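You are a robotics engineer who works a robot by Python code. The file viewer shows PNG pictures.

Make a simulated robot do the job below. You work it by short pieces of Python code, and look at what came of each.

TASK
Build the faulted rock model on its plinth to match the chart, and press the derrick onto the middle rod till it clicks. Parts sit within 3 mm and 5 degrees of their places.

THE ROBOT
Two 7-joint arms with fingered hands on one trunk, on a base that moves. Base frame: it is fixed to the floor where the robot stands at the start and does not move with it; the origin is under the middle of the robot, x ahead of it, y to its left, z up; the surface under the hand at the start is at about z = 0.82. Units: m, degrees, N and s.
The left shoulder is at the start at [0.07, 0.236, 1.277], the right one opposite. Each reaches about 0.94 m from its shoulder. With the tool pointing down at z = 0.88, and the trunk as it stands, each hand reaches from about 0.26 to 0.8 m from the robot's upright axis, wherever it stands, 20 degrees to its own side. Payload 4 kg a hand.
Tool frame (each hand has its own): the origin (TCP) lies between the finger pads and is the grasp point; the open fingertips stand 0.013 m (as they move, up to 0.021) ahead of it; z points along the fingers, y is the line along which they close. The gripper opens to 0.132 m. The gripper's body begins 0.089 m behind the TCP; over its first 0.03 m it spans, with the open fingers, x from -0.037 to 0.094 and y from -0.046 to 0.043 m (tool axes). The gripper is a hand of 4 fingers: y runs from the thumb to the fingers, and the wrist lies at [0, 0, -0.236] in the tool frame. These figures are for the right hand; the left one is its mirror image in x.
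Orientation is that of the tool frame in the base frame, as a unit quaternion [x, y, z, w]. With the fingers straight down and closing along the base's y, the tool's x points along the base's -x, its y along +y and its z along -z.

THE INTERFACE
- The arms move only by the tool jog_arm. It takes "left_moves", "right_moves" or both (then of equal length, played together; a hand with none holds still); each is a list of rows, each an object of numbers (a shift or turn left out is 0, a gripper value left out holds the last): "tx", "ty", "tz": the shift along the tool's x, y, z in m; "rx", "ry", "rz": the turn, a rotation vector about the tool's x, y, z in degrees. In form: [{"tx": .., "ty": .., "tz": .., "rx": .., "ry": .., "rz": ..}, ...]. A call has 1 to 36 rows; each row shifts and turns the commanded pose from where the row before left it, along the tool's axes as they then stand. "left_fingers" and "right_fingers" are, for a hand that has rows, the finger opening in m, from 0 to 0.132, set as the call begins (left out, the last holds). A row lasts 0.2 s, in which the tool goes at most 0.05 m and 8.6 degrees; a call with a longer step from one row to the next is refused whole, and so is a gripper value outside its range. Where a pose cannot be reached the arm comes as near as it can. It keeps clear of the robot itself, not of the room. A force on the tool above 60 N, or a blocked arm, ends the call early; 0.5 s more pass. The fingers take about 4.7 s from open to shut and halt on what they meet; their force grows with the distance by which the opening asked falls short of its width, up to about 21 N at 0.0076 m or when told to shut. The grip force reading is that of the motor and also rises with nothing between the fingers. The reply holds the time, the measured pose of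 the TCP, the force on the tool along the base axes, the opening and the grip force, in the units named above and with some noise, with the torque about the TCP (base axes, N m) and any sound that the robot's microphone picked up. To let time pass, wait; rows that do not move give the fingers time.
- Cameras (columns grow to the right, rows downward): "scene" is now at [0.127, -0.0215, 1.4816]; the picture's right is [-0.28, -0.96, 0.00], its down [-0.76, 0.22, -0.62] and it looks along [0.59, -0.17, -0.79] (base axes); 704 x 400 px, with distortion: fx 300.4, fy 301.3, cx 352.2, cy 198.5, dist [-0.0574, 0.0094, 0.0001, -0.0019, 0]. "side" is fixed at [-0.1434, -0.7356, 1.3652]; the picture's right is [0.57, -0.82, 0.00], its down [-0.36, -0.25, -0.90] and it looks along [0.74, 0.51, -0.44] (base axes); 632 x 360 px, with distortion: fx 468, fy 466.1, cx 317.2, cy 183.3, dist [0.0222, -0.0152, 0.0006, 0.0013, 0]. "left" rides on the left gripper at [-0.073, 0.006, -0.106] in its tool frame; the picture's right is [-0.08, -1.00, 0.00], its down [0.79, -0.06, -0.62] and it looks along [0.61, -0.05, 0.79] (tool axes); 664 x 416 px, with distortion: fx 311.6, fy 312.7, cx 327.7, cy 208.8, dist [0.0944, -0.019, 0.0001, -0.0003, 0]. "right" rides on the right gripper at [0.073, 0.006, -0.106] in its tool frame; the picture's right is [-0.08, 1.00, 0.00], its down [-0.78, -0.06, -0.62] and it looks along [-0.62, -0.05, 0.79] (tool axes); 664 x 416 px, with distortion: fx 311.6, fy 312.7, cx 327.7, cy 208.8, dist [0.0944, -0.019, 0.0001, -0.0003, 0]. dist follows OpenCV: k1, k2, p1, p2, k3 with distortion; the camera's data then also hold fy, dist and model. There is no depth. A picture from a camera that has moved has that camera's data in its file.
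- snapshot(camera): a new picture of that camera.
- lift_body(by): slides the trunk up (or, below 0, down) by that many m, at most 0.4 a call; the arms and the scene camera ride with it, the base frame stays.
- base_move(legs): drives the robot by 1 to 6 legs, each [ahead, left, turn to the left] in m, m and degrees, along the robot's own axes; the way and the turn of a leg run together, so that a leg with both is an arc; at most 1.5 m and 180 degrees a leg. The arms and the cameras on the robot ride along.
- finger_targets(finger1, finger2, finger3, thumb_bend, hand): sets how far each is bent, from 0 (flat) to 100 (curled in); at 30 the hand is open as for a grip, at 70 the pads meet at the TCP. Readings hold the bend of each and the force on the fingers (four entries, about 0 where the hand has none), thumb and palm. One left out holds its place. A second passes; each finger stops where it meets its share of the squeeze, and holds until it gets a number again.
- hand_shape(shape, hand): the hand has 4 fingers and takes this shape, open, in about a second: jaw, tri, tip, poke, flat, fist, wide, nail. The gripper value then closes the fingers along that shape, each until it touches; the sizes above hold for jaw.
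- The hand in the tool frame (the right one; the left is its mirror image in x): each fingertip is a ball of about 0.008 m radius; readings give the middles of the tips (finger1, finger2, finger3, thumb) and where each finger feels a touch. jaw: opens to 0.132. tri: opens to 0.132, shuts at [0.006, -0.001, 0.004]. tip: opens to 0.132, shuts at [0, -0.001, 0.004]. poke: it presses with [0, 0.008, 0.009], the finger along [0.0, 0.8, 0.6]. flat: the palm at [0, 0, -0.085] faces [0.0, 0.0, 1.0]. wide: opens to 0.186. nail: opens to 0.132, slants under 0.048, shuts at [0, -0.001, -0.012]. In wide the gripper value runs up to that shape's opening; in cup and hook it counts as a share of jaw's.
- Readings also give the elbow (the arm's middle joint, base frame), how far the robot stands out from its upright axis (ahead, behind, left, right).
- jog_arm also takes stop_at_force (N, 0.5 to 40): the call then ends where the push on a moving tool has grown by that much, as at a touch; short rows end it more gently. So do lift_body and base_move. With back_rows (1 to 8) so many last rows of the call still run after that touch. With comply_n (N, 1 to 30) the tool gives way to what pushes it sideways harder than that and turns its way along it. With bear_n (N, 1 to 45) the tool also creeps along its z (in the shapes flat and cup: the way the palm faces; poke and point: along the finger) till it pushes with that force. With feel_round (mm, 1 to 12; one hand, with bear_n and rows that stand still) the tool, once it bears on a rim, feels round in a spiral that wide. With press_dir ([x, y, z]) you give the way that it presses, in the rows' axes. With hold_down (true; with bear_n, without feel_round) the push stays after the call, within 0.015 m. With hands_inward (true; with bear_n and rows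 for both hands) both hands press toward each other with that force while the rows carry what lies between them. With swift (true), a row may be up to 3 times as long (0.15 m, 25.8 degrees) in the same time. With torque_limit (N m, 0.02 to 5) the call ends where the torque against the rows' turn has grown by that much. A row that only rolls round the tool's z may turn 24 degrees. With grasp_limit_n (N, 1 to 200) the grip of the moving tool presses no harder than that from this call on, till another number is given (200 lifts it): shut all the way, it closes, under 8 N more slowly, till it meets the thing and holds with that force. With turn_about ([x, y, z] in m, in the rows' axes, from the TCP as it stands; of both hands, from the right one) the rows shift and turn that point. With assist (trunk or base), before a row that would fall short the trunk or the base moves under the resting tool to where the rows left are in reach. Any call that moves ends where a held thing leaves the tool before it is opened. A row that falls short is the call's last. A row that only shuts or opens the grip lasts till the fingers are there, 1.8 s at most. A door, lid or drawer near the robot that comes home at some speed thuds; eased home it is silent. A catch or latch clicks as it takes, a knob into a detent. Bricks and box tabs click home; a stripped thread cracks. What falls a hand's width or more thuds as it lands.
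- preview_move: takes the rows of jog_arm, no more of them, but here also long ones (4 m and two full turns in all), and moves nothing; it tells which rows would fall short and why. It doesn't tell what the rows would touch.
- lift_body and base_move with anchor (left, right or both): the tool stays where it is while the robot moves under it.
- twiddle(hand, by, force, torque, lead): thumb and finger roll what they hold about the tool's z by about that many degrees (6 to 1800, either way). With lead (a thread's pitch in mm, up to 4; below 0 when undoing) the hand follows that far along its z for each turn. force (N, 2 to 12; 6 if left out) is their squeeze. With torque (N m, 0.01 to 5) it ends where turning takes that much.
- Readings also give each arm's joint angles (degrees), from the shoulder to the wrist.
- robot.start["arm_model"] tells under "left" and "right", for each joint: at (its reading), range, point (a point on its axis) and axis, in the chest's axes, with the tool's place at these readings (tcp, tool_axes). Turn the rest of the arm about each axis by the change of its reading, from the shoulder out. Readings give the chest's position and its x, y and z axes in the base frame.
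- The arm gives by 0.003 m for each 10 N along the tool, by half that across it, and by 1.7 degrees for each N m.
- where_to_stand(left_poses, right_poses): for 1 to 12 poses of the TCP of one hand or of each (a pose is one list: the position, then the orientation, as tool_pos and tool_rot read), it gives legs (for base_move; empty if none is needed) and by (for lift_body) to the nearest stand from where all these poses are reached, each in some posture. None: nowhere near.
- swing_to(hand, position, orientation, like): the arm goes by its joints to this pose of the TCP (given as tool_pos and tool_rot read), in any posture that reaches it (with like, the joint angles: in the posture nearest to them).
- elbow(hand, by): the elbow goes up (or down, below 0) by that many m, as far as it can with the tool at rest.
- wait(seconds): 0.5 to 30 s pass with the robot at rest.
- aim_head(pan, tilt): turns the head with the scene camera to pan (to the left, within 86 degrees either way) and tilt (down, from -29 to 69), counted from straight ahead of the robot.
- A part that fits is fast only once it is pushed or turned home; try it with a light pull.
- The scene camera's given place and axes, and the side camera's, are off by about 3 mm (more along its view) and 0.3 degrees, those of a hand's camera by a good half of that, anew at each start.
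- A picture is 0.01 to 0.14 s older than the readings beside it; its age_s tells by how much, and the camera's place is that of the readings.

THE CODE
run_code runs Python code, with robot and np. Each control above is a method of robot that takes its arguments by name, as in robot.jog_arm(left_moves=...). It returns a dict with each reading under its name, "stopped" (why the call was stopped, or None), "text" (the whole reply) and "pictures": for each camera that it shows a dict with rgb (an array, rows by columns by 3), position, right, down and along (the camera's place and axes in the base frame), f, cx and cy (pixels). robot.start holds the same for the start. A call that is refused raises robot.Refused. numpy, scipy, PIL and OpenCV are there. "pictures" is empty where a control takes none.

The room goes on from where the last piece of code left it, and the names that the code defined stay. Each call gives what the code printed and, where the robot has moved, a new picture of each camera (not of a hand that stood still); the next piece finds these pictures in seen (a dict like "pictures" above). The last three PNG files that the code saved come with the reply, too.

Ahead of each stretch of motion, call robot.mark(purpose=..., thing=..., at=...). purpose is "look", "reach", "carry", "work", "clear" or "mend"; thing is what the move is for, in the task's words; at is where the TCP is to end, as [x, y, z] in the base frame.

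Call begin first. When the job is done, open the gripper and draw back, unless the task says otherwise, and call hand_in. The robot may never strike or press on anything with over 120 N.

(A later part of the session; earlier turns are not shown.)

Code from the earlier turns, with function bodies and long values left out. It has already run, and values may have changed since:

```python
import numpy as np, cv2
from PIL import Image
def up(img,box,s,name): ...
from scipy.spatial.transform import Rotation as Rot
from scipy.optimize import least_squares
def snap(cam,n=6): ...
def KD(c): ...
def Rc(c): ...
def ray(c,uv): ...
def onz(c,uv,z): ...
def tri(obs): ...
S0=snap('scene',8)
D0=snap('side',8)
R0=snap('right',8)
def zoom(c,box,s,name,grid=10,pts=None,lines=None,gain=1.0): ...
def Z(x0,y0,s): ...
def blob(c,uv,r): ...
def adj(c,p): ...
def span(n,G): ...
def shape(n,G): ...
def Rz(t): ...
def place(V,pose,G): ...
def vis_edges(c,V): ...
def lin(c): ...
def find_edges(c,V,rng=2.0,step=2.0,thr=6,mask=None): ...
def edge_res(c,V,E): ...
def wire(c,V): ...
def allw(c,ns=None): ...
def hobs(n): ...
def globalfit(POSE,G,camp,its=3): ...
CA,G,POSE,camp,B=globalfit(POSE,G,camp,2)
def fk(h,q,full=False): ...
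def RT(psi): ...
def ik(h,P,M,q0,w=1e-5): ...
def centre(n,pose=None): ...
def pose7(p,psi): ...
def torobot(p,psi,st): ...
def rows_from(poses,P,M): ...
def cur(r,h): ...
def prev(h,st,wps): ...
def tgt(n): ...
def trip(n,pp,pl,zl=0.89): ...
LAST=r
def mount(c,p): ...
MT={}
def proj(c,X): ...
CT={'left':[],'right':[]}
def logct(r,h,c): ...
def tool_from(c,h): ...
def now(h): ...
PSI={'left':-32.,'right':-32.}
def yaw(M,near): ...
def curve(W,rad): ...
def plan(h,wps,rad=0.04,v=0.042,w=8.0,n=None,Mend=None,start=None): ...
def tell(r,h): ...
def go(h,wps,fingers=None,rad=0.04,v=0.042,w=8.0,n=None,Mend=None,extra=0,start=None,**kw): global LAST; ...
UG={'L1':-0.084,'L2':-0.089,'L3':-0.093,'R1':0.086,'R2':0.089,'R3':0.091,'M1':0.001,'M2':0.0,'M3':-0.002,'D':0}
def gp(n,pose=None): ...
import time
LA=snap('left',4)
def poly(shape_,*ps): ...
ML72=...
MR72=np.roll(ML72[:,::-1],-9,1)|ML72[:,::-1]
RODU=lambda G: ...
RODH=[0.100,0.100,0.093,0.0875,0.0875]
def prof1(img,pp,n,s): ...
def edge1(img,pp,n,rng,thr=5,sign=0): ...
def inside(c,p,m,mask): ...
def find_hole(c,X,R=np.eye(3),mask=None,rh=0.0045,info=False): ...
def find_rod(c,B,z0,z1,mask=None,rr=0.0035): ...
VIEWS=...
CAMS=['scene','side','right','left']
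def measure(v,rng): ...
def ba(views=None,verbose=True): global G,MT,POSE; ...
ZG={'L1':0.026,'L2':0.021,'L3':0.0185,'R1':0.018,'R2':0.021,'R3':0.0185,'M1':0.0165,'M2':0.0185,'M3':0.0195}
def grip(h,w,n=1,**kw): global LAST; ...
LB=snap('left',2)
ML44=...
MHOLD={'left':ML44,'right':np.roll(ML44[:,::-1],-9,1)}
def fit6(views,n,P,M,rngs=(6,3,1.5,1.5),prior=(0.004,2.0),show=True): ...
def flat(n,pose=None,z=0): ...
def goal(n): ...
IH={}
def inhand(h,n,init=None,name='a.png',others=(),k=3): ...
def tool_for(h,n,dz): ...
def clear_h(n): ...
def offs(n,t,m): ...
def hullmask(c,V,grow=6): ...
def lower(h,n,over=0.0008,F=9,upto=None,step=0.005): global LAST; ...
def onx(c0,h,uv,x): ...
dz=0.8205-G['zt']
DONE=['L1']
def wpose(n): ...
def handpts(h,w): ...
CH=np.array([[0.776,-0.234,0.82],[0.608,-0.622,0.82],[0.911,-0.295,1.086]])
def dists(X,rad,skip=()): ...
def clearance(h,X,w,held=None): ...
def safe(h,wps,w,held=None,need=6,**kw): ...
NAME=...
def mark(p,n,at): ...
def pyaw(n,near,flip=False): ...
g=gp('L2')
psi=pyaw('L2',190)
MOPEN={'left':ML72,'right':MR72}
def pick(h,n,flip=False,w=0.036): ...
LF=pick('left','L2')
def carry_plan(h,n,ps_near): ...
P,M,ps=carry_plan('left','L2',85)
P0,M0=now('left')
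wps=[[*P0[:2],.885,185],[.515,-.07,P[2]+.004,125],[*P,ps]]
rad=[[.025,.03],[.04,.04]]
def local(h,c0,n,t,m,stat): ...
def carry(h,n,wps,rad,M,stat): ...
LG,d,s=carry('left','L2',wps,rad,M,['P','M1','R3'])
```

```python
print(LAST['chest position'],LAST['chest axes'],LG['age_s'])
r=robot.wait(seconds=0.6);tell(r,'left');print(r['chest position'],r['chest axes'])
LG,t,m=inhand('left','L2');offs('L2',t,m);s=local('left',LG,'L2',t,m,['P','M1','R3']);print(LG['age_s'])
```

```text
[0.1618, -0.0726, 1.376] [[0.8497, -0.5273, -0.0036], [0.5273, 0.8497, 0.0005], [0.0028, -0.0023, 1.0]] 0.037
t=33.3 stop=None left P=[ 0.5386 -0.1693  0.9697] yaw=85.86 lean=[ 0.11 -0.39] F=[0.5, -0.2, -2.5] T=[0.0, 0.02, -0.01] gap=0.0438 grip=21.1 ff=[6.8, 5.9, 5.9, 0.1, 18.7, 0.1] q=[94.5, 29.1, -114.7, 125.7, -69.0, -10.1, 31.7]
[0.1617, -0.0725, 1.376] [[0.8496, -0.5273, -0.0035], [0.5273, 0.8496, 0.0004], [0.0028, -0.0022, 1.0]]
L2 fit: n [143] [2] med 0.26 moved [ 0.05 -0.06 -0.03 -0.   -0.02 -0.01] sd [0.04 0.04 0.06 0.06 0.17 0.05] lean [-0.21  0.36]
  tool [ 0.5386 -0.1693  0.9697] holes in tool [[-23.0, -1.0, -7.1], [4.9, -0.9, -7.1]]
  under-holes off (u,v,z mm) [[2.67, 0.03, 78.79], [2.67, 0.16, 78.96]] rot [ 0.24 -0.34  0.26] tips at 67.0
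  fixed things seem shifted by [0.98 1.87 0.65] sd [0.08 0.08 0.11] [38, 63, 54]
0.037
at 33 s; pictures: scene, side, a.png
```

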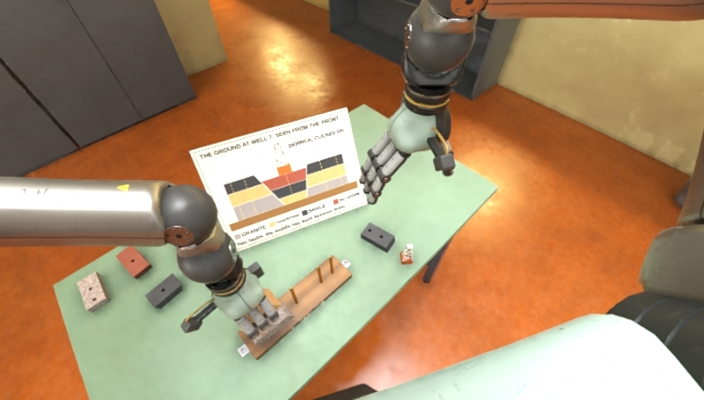

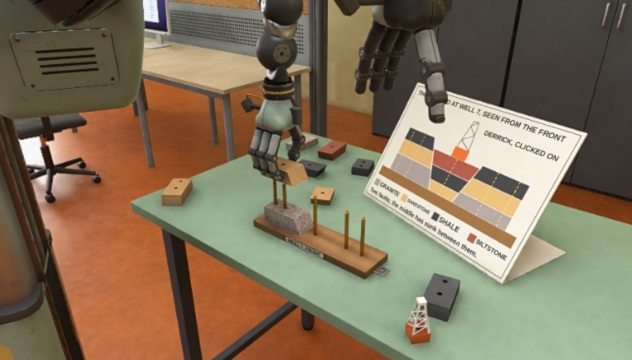

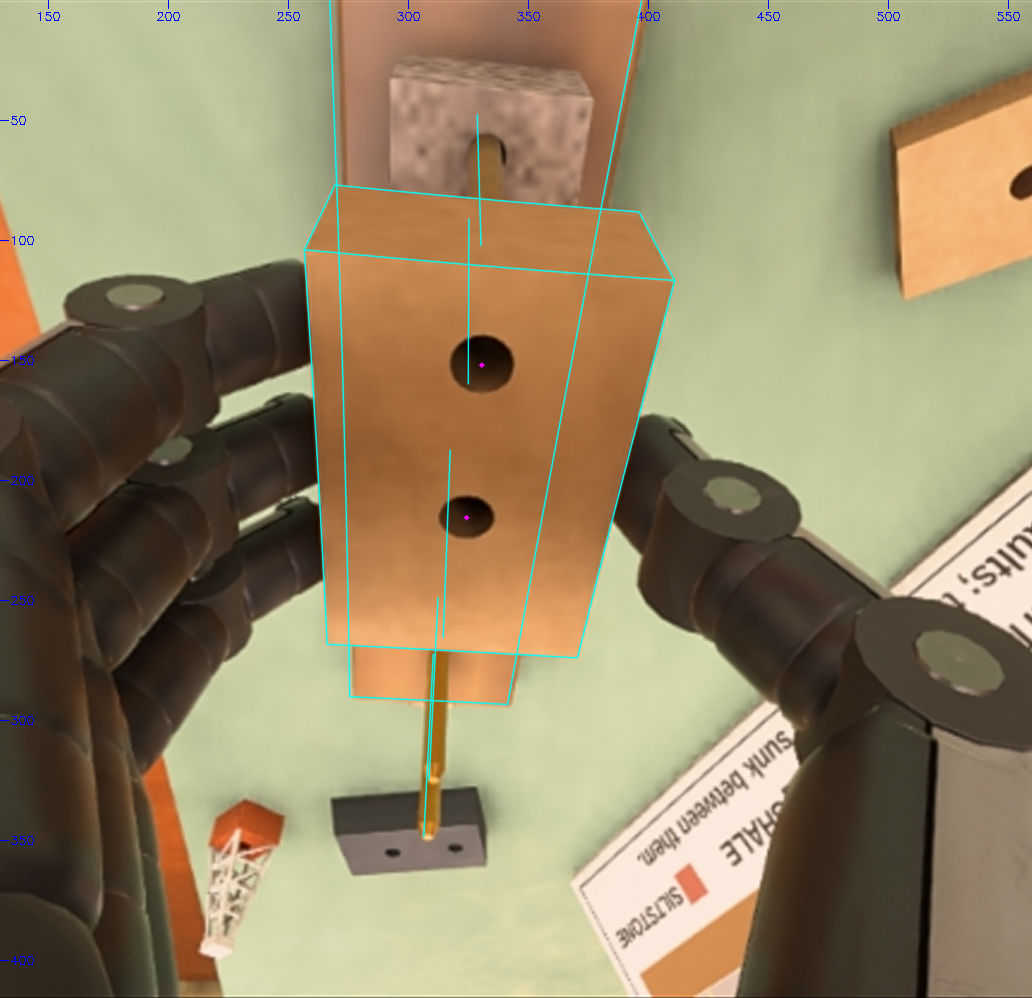

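```python
def wrist_adj(c,p,h):
    "error of the arm: a shift plus a turn about the wrist"
    P,M=tool_from(c,h);W=P-0.236*M[:,2];d=Rot.from_rotvec(p[3:]).apply(c['position']-W)+W-c['position'];return adj(c,np.r_[p[:3]+d,p[3:]])
def vcam(v,mt=None,e=None):
    c=mount(v['c'],(mt or MT)[v['cam']]);e=v.get('e',np.zeros(6)) if e is None else e
    return wrist_adj(c,e,v['cam']) if v['cam'] in('left','right') else adj(c,e)
_TC={}
def tool_from(c,h):
    k=(h,len(CT[h]))
    if k not in _TC: _TC[k]=(np.mean([a for a,b in CT[h]],0),Rot.from_matrix([b for a,b in CT[h]]).mean().as_matrix())
    t,R=_TC[k];M=Rc(c).T@R.T;return c['position']-M@t,M
def rodsee(c,hp,zs,mask,rr=0.0039):
    out=[]
    for i in range(5):
        mm=np.zeros(c['rgb'].shape[:2],np.uint8) if mask is None else mask.copy()
        for j in range(5):
            if j!=i:
                a=np.linspace(0,6.28,8);ring=np.c_[np.cos(a),np.sin(a),0*a]*.004;mm|=hullmask(c,np.vstack([hp[j]+ring,hp[j]+ring+[0,0,RODH[j]]]),2)
        out.append(find_rod(c,hp[i],zs[i]+0.008,RODH[i]-0.011,mm,rr))
    return out
RODH=[0.099,0.099,0.092,0.0875,0.0875]
def measure(v,rng):
    c=vcam(v);v['E']={};v['H']={};v['R']=[]
    for n in v['ns']:
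        V,h=shape(n,G);V=place(V,POSE[n],G);h=place(h,POSE[n],G);size=np.ptp(proj(c,V),axis=0).max()
        v['E'][n]=find_edges(c,V,rng=rng,step=max(2,min(size,400)/25),mask=v['mask'])
        v['H'][n]=[] if n in'PD' else [(i,u) for i,u in ((i,find_hole(c,x,mask=v['mask'])) for i,x in enumerate(h)) if u is not None]
    if 'P' in v['ns']: v['R']=rodsee(c,place(shape('P',G)[1],POSE['P'],G),v.get('rz',[0]*5),v.get('rmask'))
ESD={'left':[.0008]*3+[.004]*3,'right':[.0008]*3+[.004]*3,'scene':[.0003]*3+[.001]*3,'side':[1e-5]*3+[1e-5]*3}
def ba(verbose=True):
    global G,POSE,MT
    views=VIEWS;gk=list(G);ns=list(POSE);g0=np.array([G[k] for k in gk]);a=24+len(gk);b=a+3*len(ns)
    p=np.r_[np.concatenate([MT[c] for c in CAMS]),g0,np.concatenate([POSE[n] for n in ns]),np.concatenate([v.get('e',np.zeros(6)) for v in views])]
    un=lambda p:(dict(zip(CAMS,p[:24].reshape(4,6))),dict(zip(gk,p[24:a])),dict(zip(ns,p[a:b].reshape(-1,3))),p[b:].reshape(-1,6))
    rob=lambda e:np.sign(e)*np.sqrt(2*(np.sqrt(1+e*e)-1))
    def f(p,by=False):
        mt,g,ps,es=un(p);r=[];B=[];W={n:[place(x,ps[n],g) for x in shape(n,g)] for n in ns}
        for v,ev in zip(views,es):
            c=vcam(v,mt,ev);X=[];U=[];N=[];S=[];K=[]
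            for n in v['ns']:
                V,h=W[n];E=v['E'][n];i=E[:,0].astype(int);j=E[:,1].astype(int)
                X.append(V[i]+E[:,2:3]*(V[j]-V[i]));U.append(E[:,3:5]);N.append(E[:,5:7]);S+=[.45]*len(E);K+=[0]*len(E)
                for i,u in v['H'][n]: X.append([h[i]]*2);U.append([u]*2);N.append(np.eye(2));S+=[.12]*2;K+=[1]*2
            for i,E in enumerate(v['R']):
                X.append(W['P'][1][i]+E[:,:1]*[0,0,1]);U.append(E[:,1:3]);N.append(E[:,3:5]);S+=[.25]*len(E);K+=[2]*len(E)
            e=((proj(c,np.vstack(X))-np.vstack(U))*np.vstack(N)).sum(1);r+=[rob(e/np.array(S)),ev/ESD[v['cam']]];K=np.array(K)
            if by: B.append((v['cam'],[(int((K==k).sum()),round(float(np.median(abs(e[K==k]))*1.48),2)) for k in range(3) if (K==k).any()],(ev*([1e3]*3+[57.3]*3)).round(2)))
        for i,s in enumerate((1,1,.6,.6)): r+=[p[6*i:6*i+3]/(np.array([.003,.003,.004])*s),p[6*i+3:6*i+6]/np.radians(.3*s)]
        r.append((p[24:a]-g0)/np.array([.03 if k in('sL','sR') else .0001 if k=='zt' else .003 for k in gk]))
        return B if by else np.concatenate(r)
    s=least_squares(f,p,x_scale=.001,max_nfev=12,diff_step=None);MT,G,POSE,es=un(s.x)
    for v,e in zip(views,es): v['e']=e
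    if verbose:
        for x in f(s.x,True): print(x)
        for c in CAMS: print(c,(MT[c]*[1e3,1e3,1e3,57.3,57.3,57.3]).round(2))
        print({k:round(float(v)*1000,1) for k,v in G.items()})
        print({n:(*map(float,p[:2].round(4)),float(np.degrees(p[2]).round(2))) for n,p in POSE.items()})
c=mount(LG,MT['left']);t1,m1=goal('L1')
mk=ML44|hullmask(c,shape('L2',G)[0]@m.T+t)|hullmask(c,shape('L1',G)[0]@m1.T+t1)
VIEWS+=[dict(c=LF,cam='left',ns=['L2','R2','R3'],mask=ML72),dict(c=LB,cam='left',ns=['L1','M1','M2','L3'],mask=ML72),dict(c=LG,cam='left',ns=['M1','P','R3'],mask=mk,rmask=mk,e=np.r_[-s,0,0,0])]
for rg in (3,1.5,1.5):
    for v in VIEWS: measure(v,rg if v['cam']=='left' else 1.5)
    ba(verbose=False)
ba()
```

```text
('scene', [(486, 0.23), (30, 0.06), (43, 0.08)], array([ 0.16,  0.07, -0.22, -0.01,  0.02, -0.02]))
('side', [(473, 0.17), (28, 0.09), (59, 0.13)], array([-0.,  0.,  0.,  0.,  0.,  0.]))
('right', [(584, 0.23), (18, 0.07), (60, 0.1)], array([-0.46,  0.2 , -0.25, -0.09, -0.01, -0.05]))
('scene', [(317, 0.16), (14, 0.07), (29, 0.04)], array([-0.23,  0.03,  0.25,  0.  , -0.01, -0.  ]))
('scene', [(145, 0.2), (8, 0.12)], array([ 0.07, -0.  , -0.04, -0.01, -0.02,  0.03]))
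('right', [(183, 0.23), (4, 0.04), (22, 0.07)], array([ 0.55, -0.23,  0.69,  0.06,  0.04,  0.06]))
('left', [(189, 0.15), (8, 0.1), (18, 0.08)], array([-0.18,  0.2 , -0.06, -0.03, -0.01,  0.13]))
('left', [(316, 0.17), (6, 0.07), (4, 0.13)], array([ 0.39,  0.07,  0.33,  0.09, -0.06,  0.01]))
('left', [(193, 0.11), (6, 0.08), (5, 0.25)], array([ 0.51, -0.15, -0.42, -0.07, -0.13,  0.07]))
('left', [(139, 0.19), (4, 0.01)], array([-0.49, -0.61, -0.57,  0.13, -0.07, -0.01]))
('left', [(234, 0.21), (8, 0.21)], array([-0.19, -0.97,  0.74,  0.05,  0.08,  0.09]))
('left', [(200, 0.12), (6, 0.11), (2, 0.27)], array([-0.13,  0.8 , -0.5 ,  0.01,  0.06,  0.05]))
scene [-0.95 -0.47  1.54  0.33 -0.06 -0.09]
side [-0.2  -2.07 -1.7  -0.03 -0.09  0.05]
right [ 1.54  1.76 -2.51  0.01 -0.04 -0.07]
left [ 0.82 -2.16  2.47  0.01  0.2  -0.12]
{'zt': 820.5, 'vF': -24.0, 'vB': 23.9, 'uL': -127.3, 'uR': 133.2, 'fL': -22.7, 'sL': 480.7, 'fR': 29.0, 'sR': 271.1, 'g': 0.9, 'r1': -113.3, 'r2': -85.2, 'r4': 79.2, 'r5': 117.2, 'tL': 33.3, 'tR': 21.9, 'tS': 27.6, 'tH': 23.3, 'tM1': 17.4, 'tM3': 25.0, 'pL': -147.0, 'pR': 152.8, 'pF': -39.6, 'pB': 39.7, 'pT': 17.0, 'dW': 29.5, 'dT': 16.9}
{'L1': (0.6878, -0.0451, -103.51), 'L2': (0.5561, 0.0249, 10.19), 'L3': (0.9923, -0.1343, 15.07), 'R1': (1.0357, 0.0827, 174.71), 'R2': (0.4329, 0.0972, 32.34), 'R3': (0.4161, -0.5535, 7.72), 'M1': (0.6994, -0.1616, 202.8), 'M2': (0.8089, -0.0431, 92.92), 'M3': (0.9491, -0.0245, -175.23), 'P': (0.5333, -0.2566, -94.53), 'D': (0.4044, -0.5439, -45.45)}
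at 33 s; pictures: none, as the robot has not moved
```

```python
ERR={'left':np.zeros(3),'right':np.zeros(3)}
def stackz(): 
    top=lambda s:max([span(n,G)[1] for n in DONE if n[0]==s],default=0);return [top(s) for s in 'LLMRR']
def locate(h,c0,mk,stat):
    c=mount(c0,MT[h]);e=np.zeros(6);hp=place(shape('P',G)[1],POSE['P'],G)
    Ws={k:[x@wpose(k)[1].T+wpose(k)[0] for x in shape(k,G)] for k in set(stat)|set(DONE)}
    for rg in (3.5,2,1.5):
        cc=wrist_adj(c,e,h);items=[];holes=[];ma=mk.copy()
        for k in stat:
            mm=mk.copy()
            for j in DONE:
                if j!=k and Ws[j][0][:,2].max()>Ws[k][0][:,2].max(): mm|=hullmask(cc,Ws[j][0],3)
            items.append((Ws[k][0],find_edges(cc,Ws[k][0],rng=rg,step=4,mask=mm),1.5 if k in DONE else .45))
            if k not in DONE and k not in'PD': holes+=[(x,u) for x,u in ((x,find_hole(cc,x,mask=mm)) for x in Ws[k][1]) if u is not None]
        Rr=rodsee(cc,hp,stackz(),mk)
        def f(e):
            cc=wrist_adj(c,e,h)
            r=np.concatenate([edge_res(cc,W,E)/s for W,E,s in items]+[(proj(cc,x)[0]-u)/.15 for x,u in holes]+[((proj(cc,hp[i]+E[:,:1]*[0,0,1])-E[:,1:3])*E[:,3:5]).sum(1)/.3 for i,E in enumerate(Rr) if len(E)])
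            return np.r_[np.sign(r)*np.sqrt(np.log1p(r*r)),e/ESD[h]]
        s=least_squares(f,e,x_scale=.001);e=s.x
    return e,np.linalg.inv(s.jac.T@s.jac),([len(i[1]) for i in items],len(holes),[len(E) for E in Rr],round(float(np.median(abs(s.fun))),2))
def align(h,n,stat,name='a.png'):
    c0,t,m=inhand(h,n,name=None);V,hs=shape(n,G);c=mount(c0,MT[h]);Vm=V if n!='D' else np.vstack([V,V[4:]*[.45,.45,0]+[0,0,.074]])
    e,Cv,inf=locate(h,c0,MHOLD[h]|hullmask(c,Vm@m.T+t),stat)
    P,M=tool_from(c,h);W=P-0.236*M[:,2];R=Rot.from_rotvec(e[3:]).as_matrix();t2=R@(t-W)+W+e[:3];m2=R@m
    x=hs.mean(0)*[1,1,0];ERR[h]=(m2@x+t2)-(m@x+t);a=m@x+t-W;J=np.c_[np.eye(3),-np.array([[0,-a[2],a[1]],[a[2],0,-a[0]],[-a[1],a[0],0]])]
    print('  used',inf,'pose error',(ERR[h]*1e3).round(2),'+-',(np.sqrt(np.diag(J@Cv@J.T))*1e3).round(2));d=offs(n,t2,m2)
    cc=wrist_adj(c,e,h);hp=place(shape('P',G)[1],POSE['P'],G);rods=lambda c:[proj(c,[b,b+[0,0,z]]) for b,z in zip(hp,RODH)]
    if name:
        A=zoom(cc,(150,0,664,416),2,None,grid=50,lines=wire(cc,V@m2.T+t2)+sum([wire(cc,shape(k,G)[0]@wpose(k)[1].T+wpose(k)[0]) for k in stat],[])+rods(cc),pts=proj(cc,hs@m2.T+t2))
        Bs=[]
        for nm,w in (('side',40),('scene',32)):
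            o=mount(snap(nm,3),MT[nm]);u=proj(o,m2@x+t2)[0].round();Bs.append(zoom(o,(u[0]-w,u[1]-w,u[0]+w,u[1]+w),208/w,None,grid=0,lines=wire(o,V@m2.T+t2)))
        Image.fromarray(np.hstack([A,np.vstack(Bs)])).save(name)
    return d
def tool_for(h,n,dz):
    t,m=goal(n);M=m@IH[h][1].T;return t+[0,0,dz]-M@IH[h][0]-ERR[h],M
d=align('left','L2',['P','M1','R3','L1'])
```

```text
L2 fit: n [144] [2] med 0.26 moved [-0.26  0.46  0.34  0.02 -0.06  0.14] sd [0.03 0.04 0.06 0.06 0.16 0.05] lean [-0.27  0.34]
  tool [ 0.5386 -0.1693  0.9697] holes in tool [[-23.5, -0.6, -7.5], [4.5, -0.6, -7.5]]
  used ([43, 125, 55, 24], 3, [4, 0, 0, 0, 2], 0.26) pose error [-0.37  0.96 -0.75] +- [0.12 0.09 0.19]
  under-holes off (u,v,z mm) [[1.46, -1.42, 77.99], [1.46, -1.29, 78.16]] rot [ 0.28 -0.35  0.26] tips at 65.7
at 33 s; pictures: a.png
```

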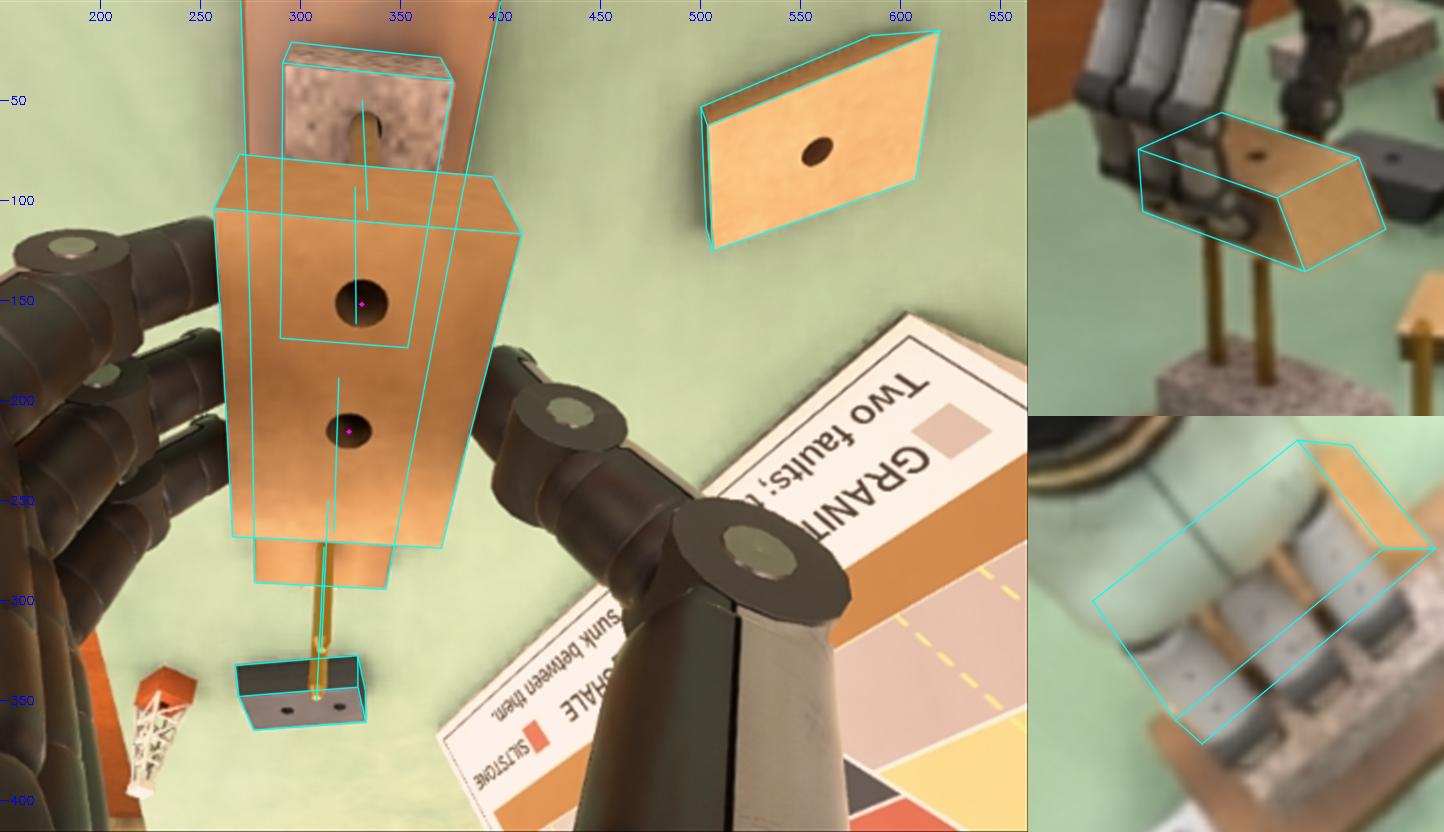

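```python
r=lower('left','L2',over=0.001)
d=align('left','L2',['P','M1'])
```

```text
seat [ 0.5401 -0.1681  0.8916] 20 rows
t=37.5 stop=None left P=[ 0.5395 -0.1665  0.8933] yaw=85.51 lean=[-0.01 -0.19] F=[0.2, 1.1, 3.8] T=[0.0, 0.0, 0.06] gap=0.0438 grip=21.4 ff=[7.8, 6.2, 6.3, 0.0, 20.5, 0.0] q=[85.7, 27.2, -119.9, 117.1, -62.4, -17.6, 23.8]
   | left joints allow a turn about the tool's z of: [200.0, -150.0]
L2 fit: n [122] [0] med 0.29 moved [ 0.2   0.04  0.46  0.27 -0.07 -0.04] sd [0.04 0.04 0.07 0.09 0.2  0.06] lean [-0.21 -0.13]
  tool [ 0.5395 -0.1665  0.8933] holes in tool [[-23.5, -0.8, -8.1], [4.5, -0.7, -7.9]]
  used ([161, 118], 0, [0, 0, 0, 0, 0], 0.33) pose error [-0.12 -0.04 -1.38] +- [0.06 0.04 0.13]
  under-holes off (u,v,z mm) [[-0.58, -0.09, 1.62], [-0.58, -0.22, 1.58]] rot [ 0.33  0.09 -0.27] tips at 65.7
at 38 s; pictures: scene, left, side, a.png
```

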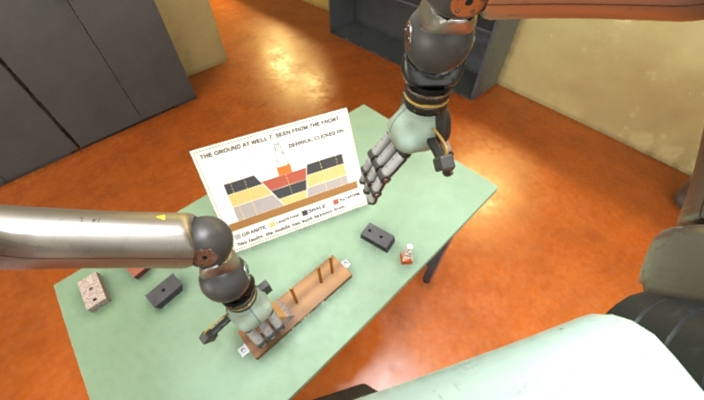

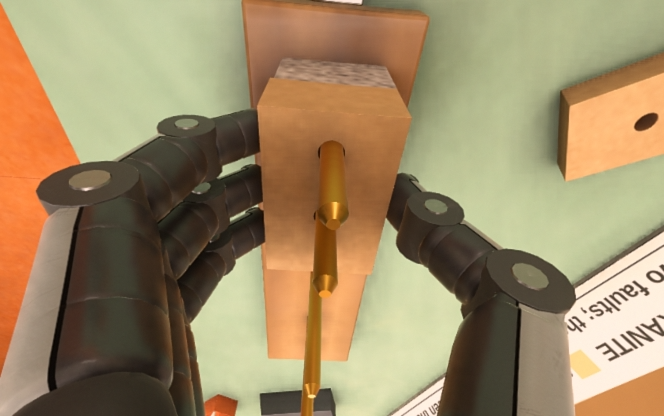

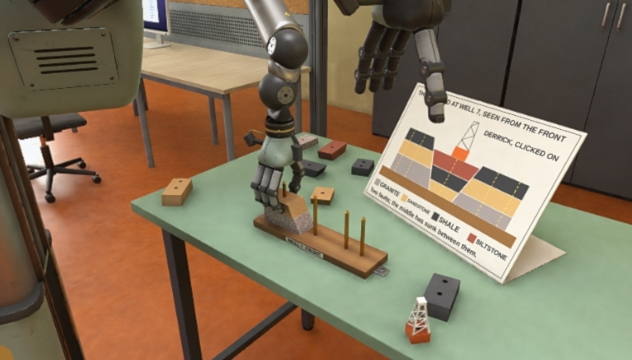

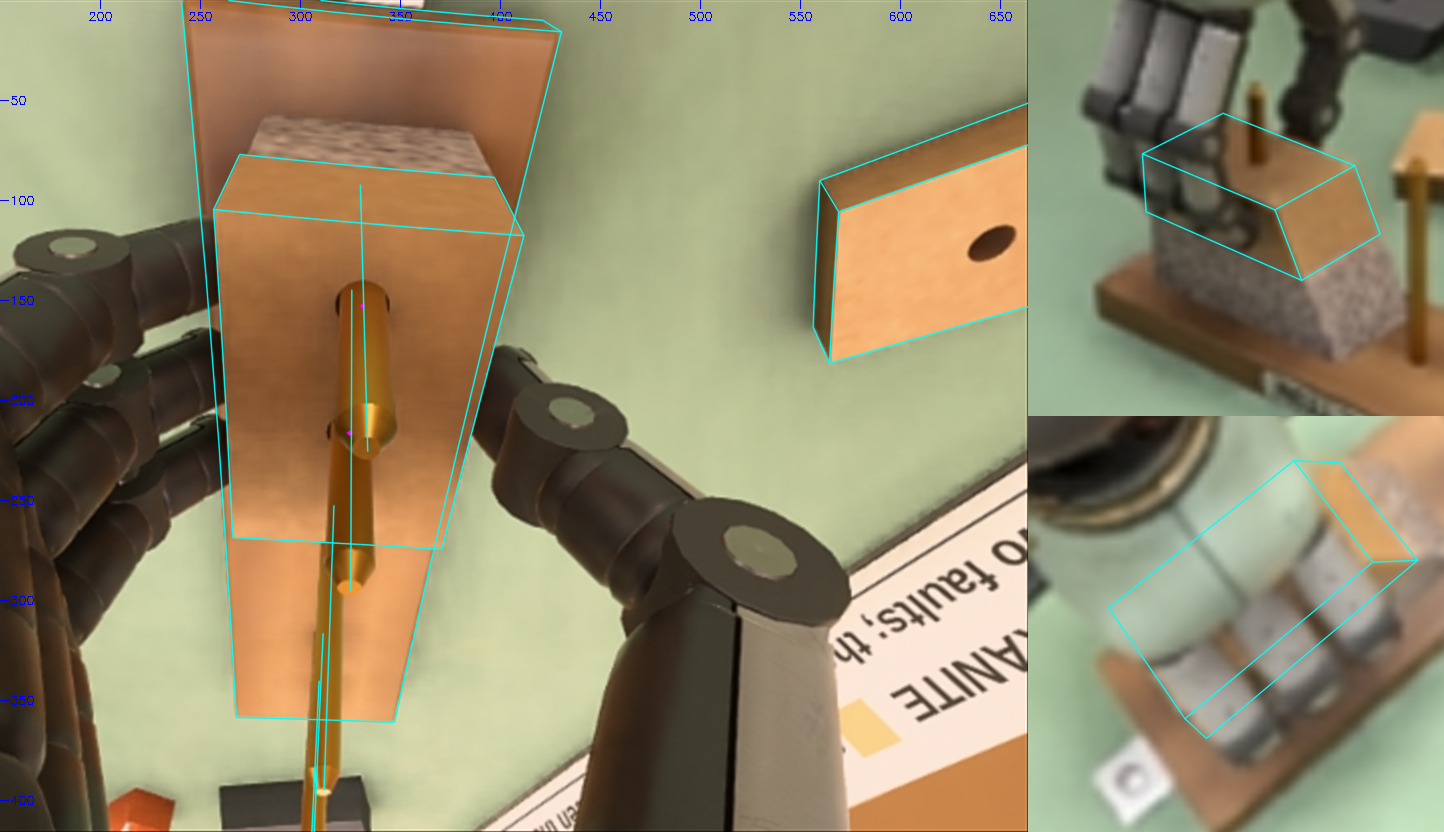

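```python
DONE.append('L2')
P,M=now('left');g=gp('L3');psi=pyaw('L3',190)
wps=[[P[0],P[1],.975,86],[.78,-.145,.95,168],[*g,.886,psi]];rad=[[.04,.04],[.08,.08]]
safe('left',wps,.072,rad=rad)
mark('clear','L2',P);grip('left',0.072)
mark('reach','L3',[*g,G['zt']+ZG['L3']]);r=go('left',wps,rad=rad)
def stackview(name='b.png'):
    o=mount(snap('side',4),MT['side']);L=lambda o:sum([wire(o,shape(k,G)[0]@goal(k)[1].T+goal(k)[0]) for k in DONE],[])
    a=zoom(o,(245,150,395,285),5,None,grid=0);b=zoom(o,(245,150,395,285),5,None,grid=0,lines=L(o));Image.fromarray(np.hstack([a,b])).save(name)
stackview()
```

```text
17 rows; clearance {'L2': 12, 'rod1': 20, 'rod2': 20, 'L1': 30, 'L3': 33, 'chart': 37}
every row is in reach
t=40.6 stop=None left P=[ 0.5399 -0.1641  0.8926] yaw=85.36 lean=[ 0.01 -0.17] F=[-0.1, 0.2, -0.1] T=[0.0, 0.0, 0.02] gap=0.0705 grip=0.0 ff=[0.1, 0.0, 0.1, 0.0, 0.0, 0.0] q=[85.7, 27.4, -120.0, 117.3, -62.4, -17.7, 23.8]
   | left joints allow a turn about the tool's z of: [200.0, -150.0]
   tips [[-0.0238, 0.0428, 0.0059], [0.0, 0.0436, 0.0048], [0.0234, 0.044, 0.0045], [0.0003, -0.0451, 0.0035]]
t=45.2 stop=None left P=[ 0.9021 -0.1596  0.8831] yaw=195.13 lean=[-0.23  0.25] F=[0.4, -0.1, 0.0] T=[0.0, 0.01, 0.01] gap=0.0705 grip=0.0 ff=[0.0, 0.0, 0.0, 0.2, 0.0, 0.0] q=[79.7, 15.3, -122.7, 28.5, -62.4, 24.8, 69.2]
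   | left joints allow a turn about the tool's z of: [260.0, -110.0]
at 45 s; pictures: scene, left, side, b.png
```

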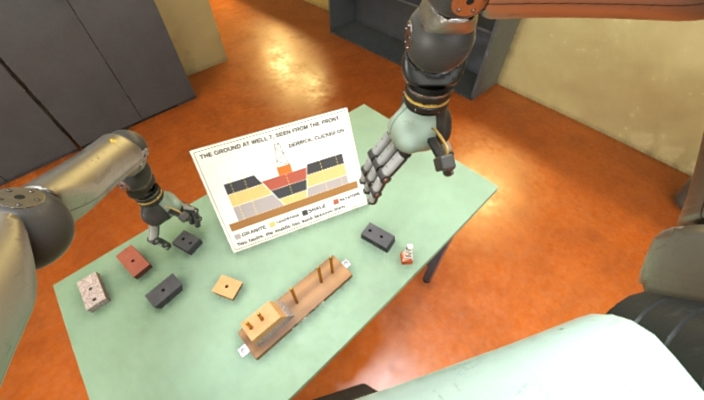

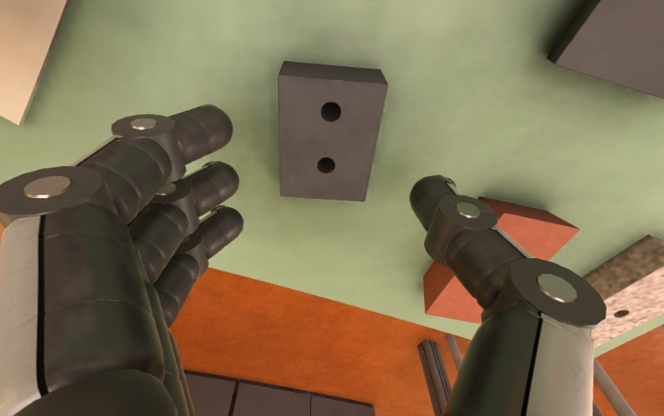

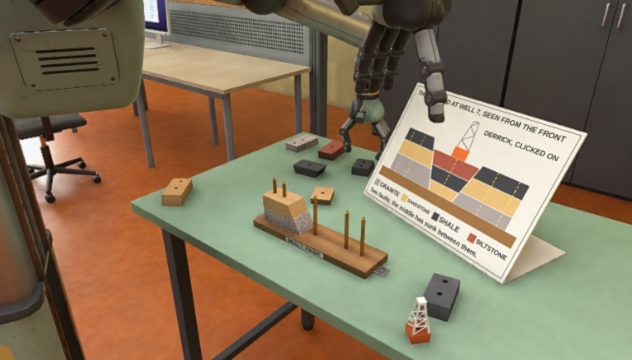

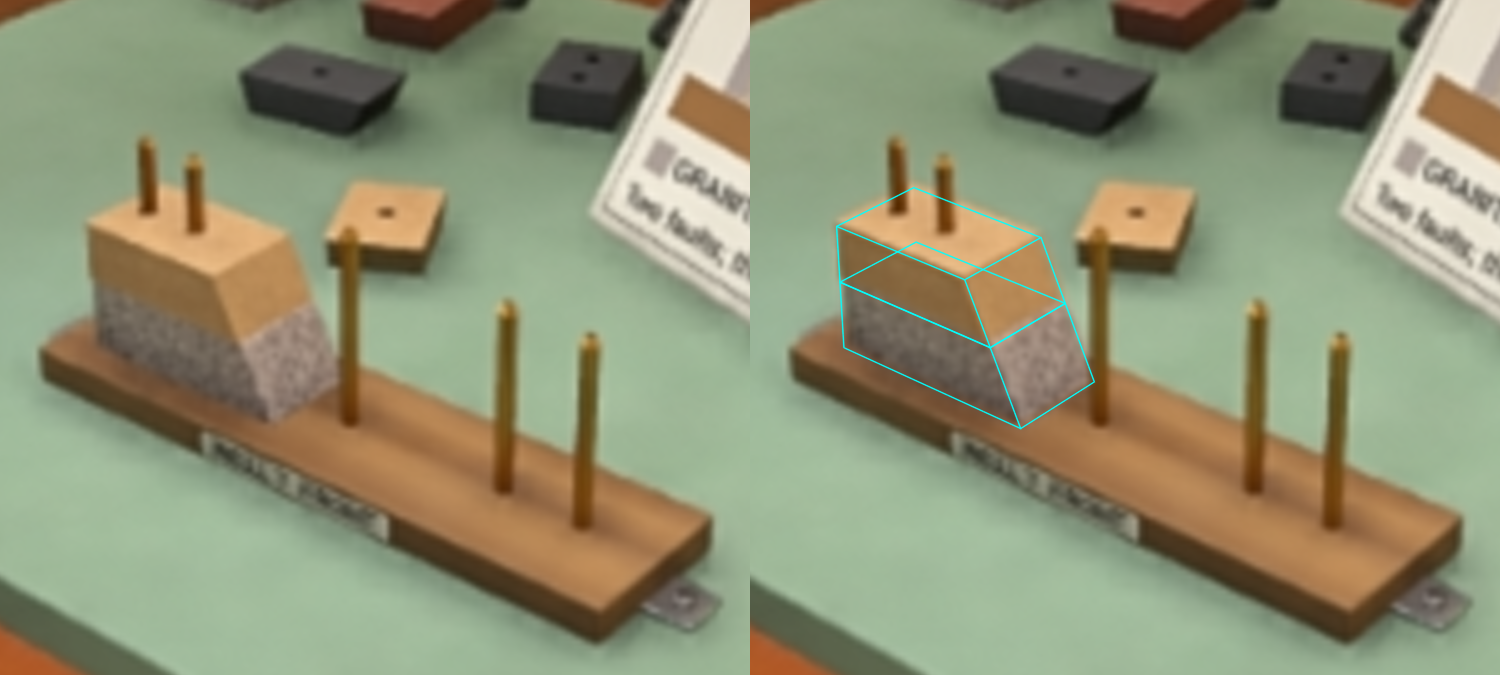

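```python
def goal(n): return flat(n,POSE['P'],G['pT']+0.001+(span(n,G)[0] if n!='D' else span('M3',G)[1]))
def cmd(h):
    P,M=now(h);tips=np.array(LAST[h+'_fingertips']);rs=np.random.RandomState(1);A=[];B=[]
    for d in list(rs.uniform(-.001,.001,(3,3)))+[[.5003,0,0],[0,.5003,0],[0,0,-.5003]]:
        r=robot.preview_move(**{h+'_moves':[dict(zip(('tx','ty','tz'),map(float,d)))]})
        B+=[v for k,v in r.items() if 'fingertips at' in k][0];A+=list(tips+d)
    A=np.array(A);B=np.array(B);R=Rot.align_vectors(B-B.mean(0),A-A.mean(0))[0].as_matrix();t=B.mean(0)-R@A.mean(0)
    print('  measured-commanded',((P-t)*1e3).round(1),np.degrees(Rot.from_matrix(M@R.T).as_rotvec()).round(2),'rms',np.std(A@R.T+t-B).round(5));return t,R
t0=time.time();cmd('left');cmd('right');print(time.time()-t0,g)
```

```text
measured-commanded [0.  0.1 0.5] [ 0.12  0.04 -0.08] rms 0.00059
  measured-commanded [ 2.1 -2.3 -0.3] [ 0.07  0.09 -0.05] rms 0.00042
3.745140552520752 [ 0.90246069 -0.15846121]
at 45 s; pictures: scene, side
```

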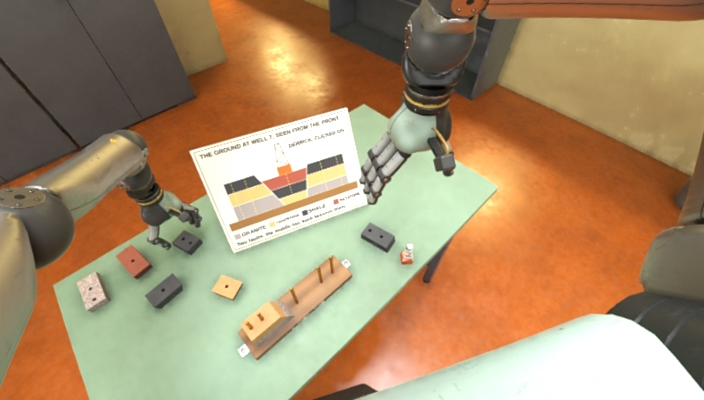

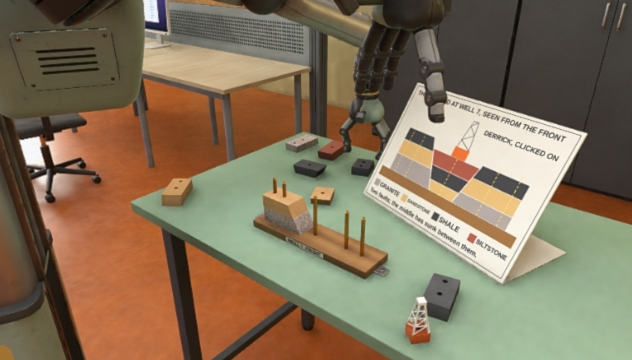

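```python
_go=go
def go(h,wps,**kw): return _go(h,wps,start=cmd(h),**kw)
def lower(h,n,over=0.0008,F=9,upto=None,step=0.005):
    global LAST
    P0,M0=now(h);Pc,Mc=cmd(h);P1,M1=tool_for(h,n,0);H=P0[2]-P1[2];tip=clear_h(n);end=-over if upto is None else upto
    zs=[];z=H
    while z>end+1e-6:
        s=0.003 if z>tip-0.007 else (step if z>end+0.007 else 0.003);z=max(end,z-s);zs.append(z)
    k=0.7  # share of the present following error that is taken to stay
    Q1=P1+k*(Pc-P0);N1=Rot.from_rotvec(k*Rot.from_matrix(Mc@M0.T).as_rotvec()).as_matrix()@M1
    e=Rot.from_matrix(N1.T@Mc).as_rotvec();poses=[]
    for i,z in enumerate(zs):
        a=max(0,1-(i+1)/2);poses.append((Q1+[*((Pc-Q1)[:2]*a),z],N1@Rot.from_rotvec(e*a).as_matrix()))
    print('seat',P1.round(4),len(zs),'rows; side step',((Q1-Pc)[:2]*1e3).round(1))
    r=robot.jog_arm(**{h+'_moves':rows_from(poses,Pc,Mc)},stop_at_force=F);LAST=r;tell(r,h);return r
LH=pick('left','L3');ERR['left']=np.array([0,0,-.0008])
P,M,ps=carry_plan('left','L3',85);P0,M0=now('left');print(P,ps)
wps=[[*P0[:2],.905,193],[.72,-.14,.985,135],[*P[:2],P[2]+.032,ps],[*P,ps]];rad=[[.035,.05],[.06,.06],[.04,.02]]
safe('left',wps,.044,held='L3',rad=rad,v=.036)
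```

```text
L3 fit: n [152] [2] med 0.34 moved [-0.22  0.1   0.73 -0.29  0.   -0.14] sd [0.05 0.06 0.13 0.32 0.13 0.08] lean [0.   0.29]
seen [ 0.9022 -0.1584  0.8212] expected [ 0.9025 -0.1585] 194.93
4 rows; clearance {'L3': 11}
every row is in reach
  measured-commanded [0.  0.1 0.5] [ 0.12  0.04 -0.08] rms 0.00059
t=46.4 stop=None left P=[ 0.9017 -0.1583  0.8381] yaw=195.11 lean=[-0.13  0.04] F=[0.0, 0.5, -0.1] T=[0.01, -0.05, -0.06] gap=0.0705 grip=0.1 ff=[0.0, 0.0, 0.1, 0.0, 0.0, 0.0] q=[73.0, 8.4, -137.4, 15.8, -52.1, 38.8, 75.7]
   | left joints allow a turn about the tool's z of: [260.0, -90.0]
t=48.5 stop=None left P=[ 0.9036 -0.1574  0.8384] yaw=195.15 lean=[-0.08 -0.05] F=[-0.4, 0.7, -0.9] T=[-0.04, 0.0, 0.01] gap=0.0435 grip=20.5 ff=[6.4, 6.3, 6.3, 0.1, 18.9, 0.1] q=[73.1, 8.7, -136.0, 16.0, -52.9, 37.6, 74.6]
   | left joints allow a turn about the tool's z of: [260.0, -90.0]
   tips [[-0.0228, 0.0283, 0.0056], [0.0007, 0.0299, 0.0046], [0.0229, 0.0287, 0.0043], [-0.0004, -0.031, 0.0028]]
L3 fit: n [160] [2] med 0.24 moved [ 0.03  1.44 -0.17  0.08 -0.16 -0.23] sd [0.04 0.04 0.07 0.17 0.08 0.06] lean [-0.16 -0.08]
  tool [ 0.9036 -0.1574  0.8384] holes in tool [[-21.3, -0.8, -5.2], [6.7, -0.6, -5.3]]
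[ 0.53984202 -0.1648334   0.96530865] 85.77743076610315
18 rows; clearance {'rod1': 11, 'rod2': 11}
every row is in reach
at 48 s; pictures: scene, left, side
```

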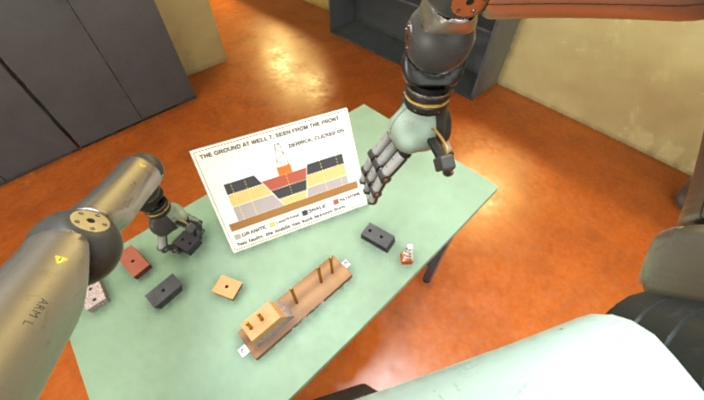

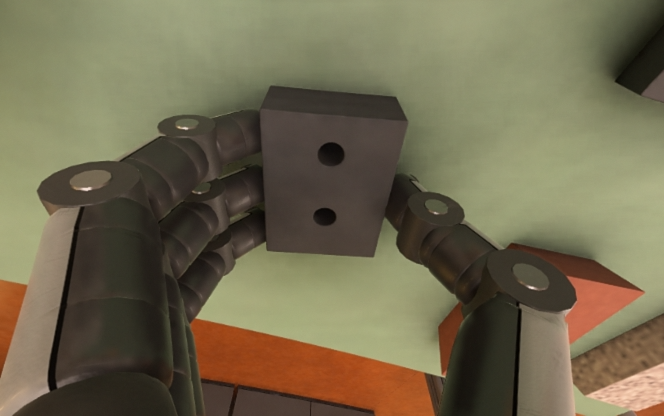

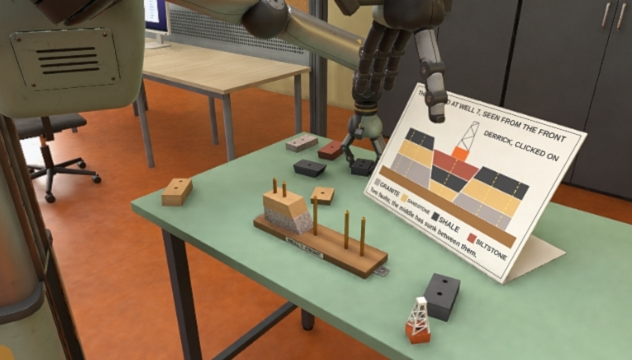

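```python
def carry(h,n,wps,rad,M,stat):
    mark('carry',n,tool_for(h,n,0)[0]);r=go(h,wps,rad=rad,Mend=M,v=0.036);assert r['stopped'] is None
    return align(h,n,stat)
d=carry('left','L3',wps,rad,M,['P','M1','R3','L2'])
```

```text
measured-commanded [ 1.5  1.  -0.4] [-0.05  0.09  0.27] rms 0.00056
t=52.6 stop=None left P=[ 0.538  -0.164   0.9671] yaw=85.82 lean=[-0.06  0.33] F=[-0.5, 0.6, -2.5] T=[-0.06, 0.01, 0.01] gap=0.0435 grip=21.0 ff=[6.3, 6.3, 6.4, 0.1, 18.8, 0.1] q=[94.2, 29.1, -115.2, 125.5, -69.0, -10.1, 31.3]
   | left joints allow a turn about the tool's z of: [210.0, -140.0]
L3 fit: n [150] [2] med 0.23 moved [-0.02  0.04 -0.04 -0.03 -0.07 -0.03] sd [0.03 0.04 0.07 0.07 0.18 0.06] lean [-0.06 -0.04]
  tool [ 0.538  -0.164   0.9671] holes in tool [[-21.4, -0.8, -5.1], [6.7, -0.6, -5.3]]
  used ([63, 121, 55, 34], 3, [0, 0, 0, 0, 2], 0.24) pose error [ 0.9  -0.55 -0.68] +- [0.13 0.08 0.18]
  under-holes off (u,v,z mm) [[-0.28, -1.0, 48.98], [-0.28, -1.0, 49.03]] rot [ 0.16 -0.11  0.02] tips at 37.1
at 53 s; pictures: scene, left, side, a.png
```

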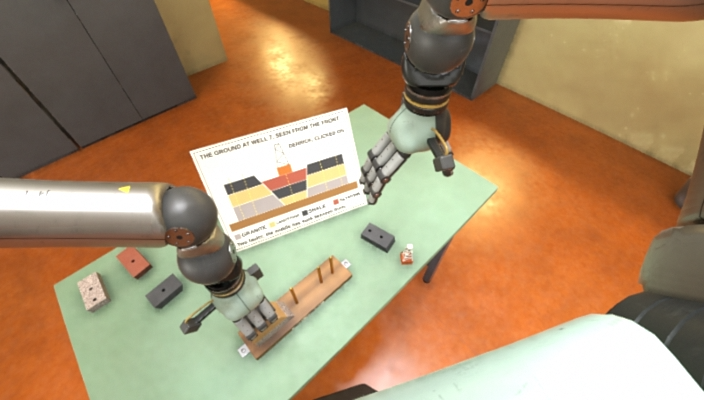

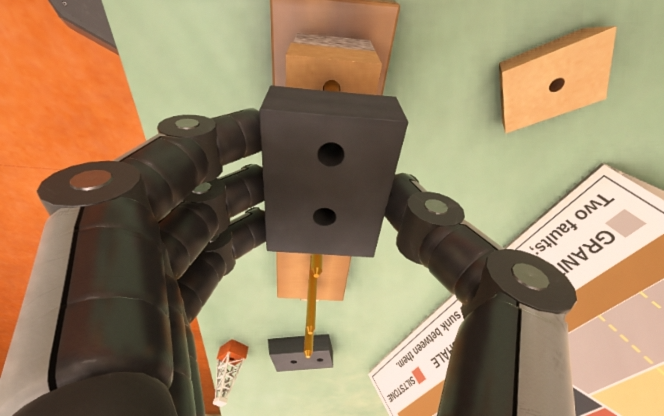

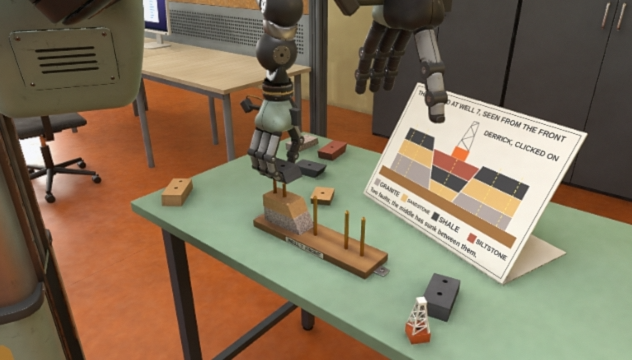

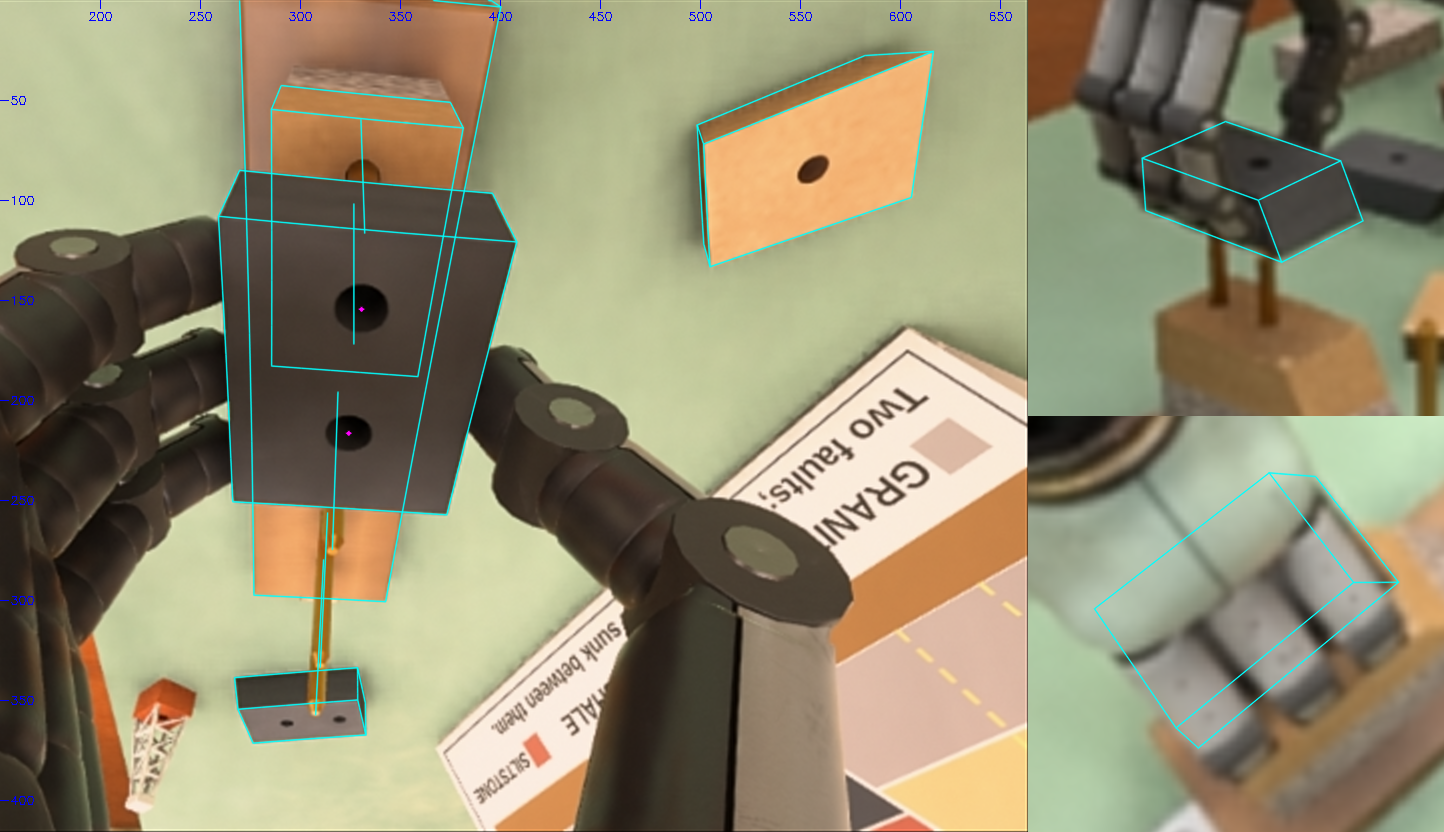

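```python
r=lower('left','L3',over=0.0008)
d=align('left','L3',['P','M1'])
```

```text
measured-commanded [-2.   1.   1.9] [0.07 0.02 0.01] rms 0.0006
seat [ 0.539  -0.1643  0.9181] 14 rows; side step [ 0.4 -0. ]
t=55.9 stop=None left P=[ 0.5379 -0.165   0.9191] yaw=85.73 lean=[-0.04  0.31] F=[3.6, -1.8, 0.3] T=[-0.03, -0.01, -0.03] gap=0.0434 grip=20.6 ff=[6.5, 5.8, 6.3, 0.0, 21.5, 0.0] q=[88.3, 28.0, -117.9, 120.4, -65.6, -15.5, 27.0]
   | left joints allow a turn about the tool's z of: [200.0, -150.0]
L3 fit: n [148] [2] med 0.31 moved [ 0.17  0.08  0.23  0.21 -0.    0.  ] sd [0.03 0.05 0.07 0.08 0.22 0.07] lean [-0.08 -0.23]
  tool [ 0.5379 -0.165   0.9191] holes in tool [[-21.4, -0.9, -5.5], [6.6, -0.8, -5.5]]
  used ([137, 131], 1, [0, 0, 4, 0, 1], 0.34) pose error [ 1.39  0.33 -1.17] +- [0.09 0.06 0.15]
  under-holes off (u,v,z mm) [[-0.28, -0.4, 0.82], [-0.28, -0.41, 0.77]] rot [ 0.28  0.1  -0.02] tips at 37.1
at 56 s; pictures: scene, left, side, a.png
```

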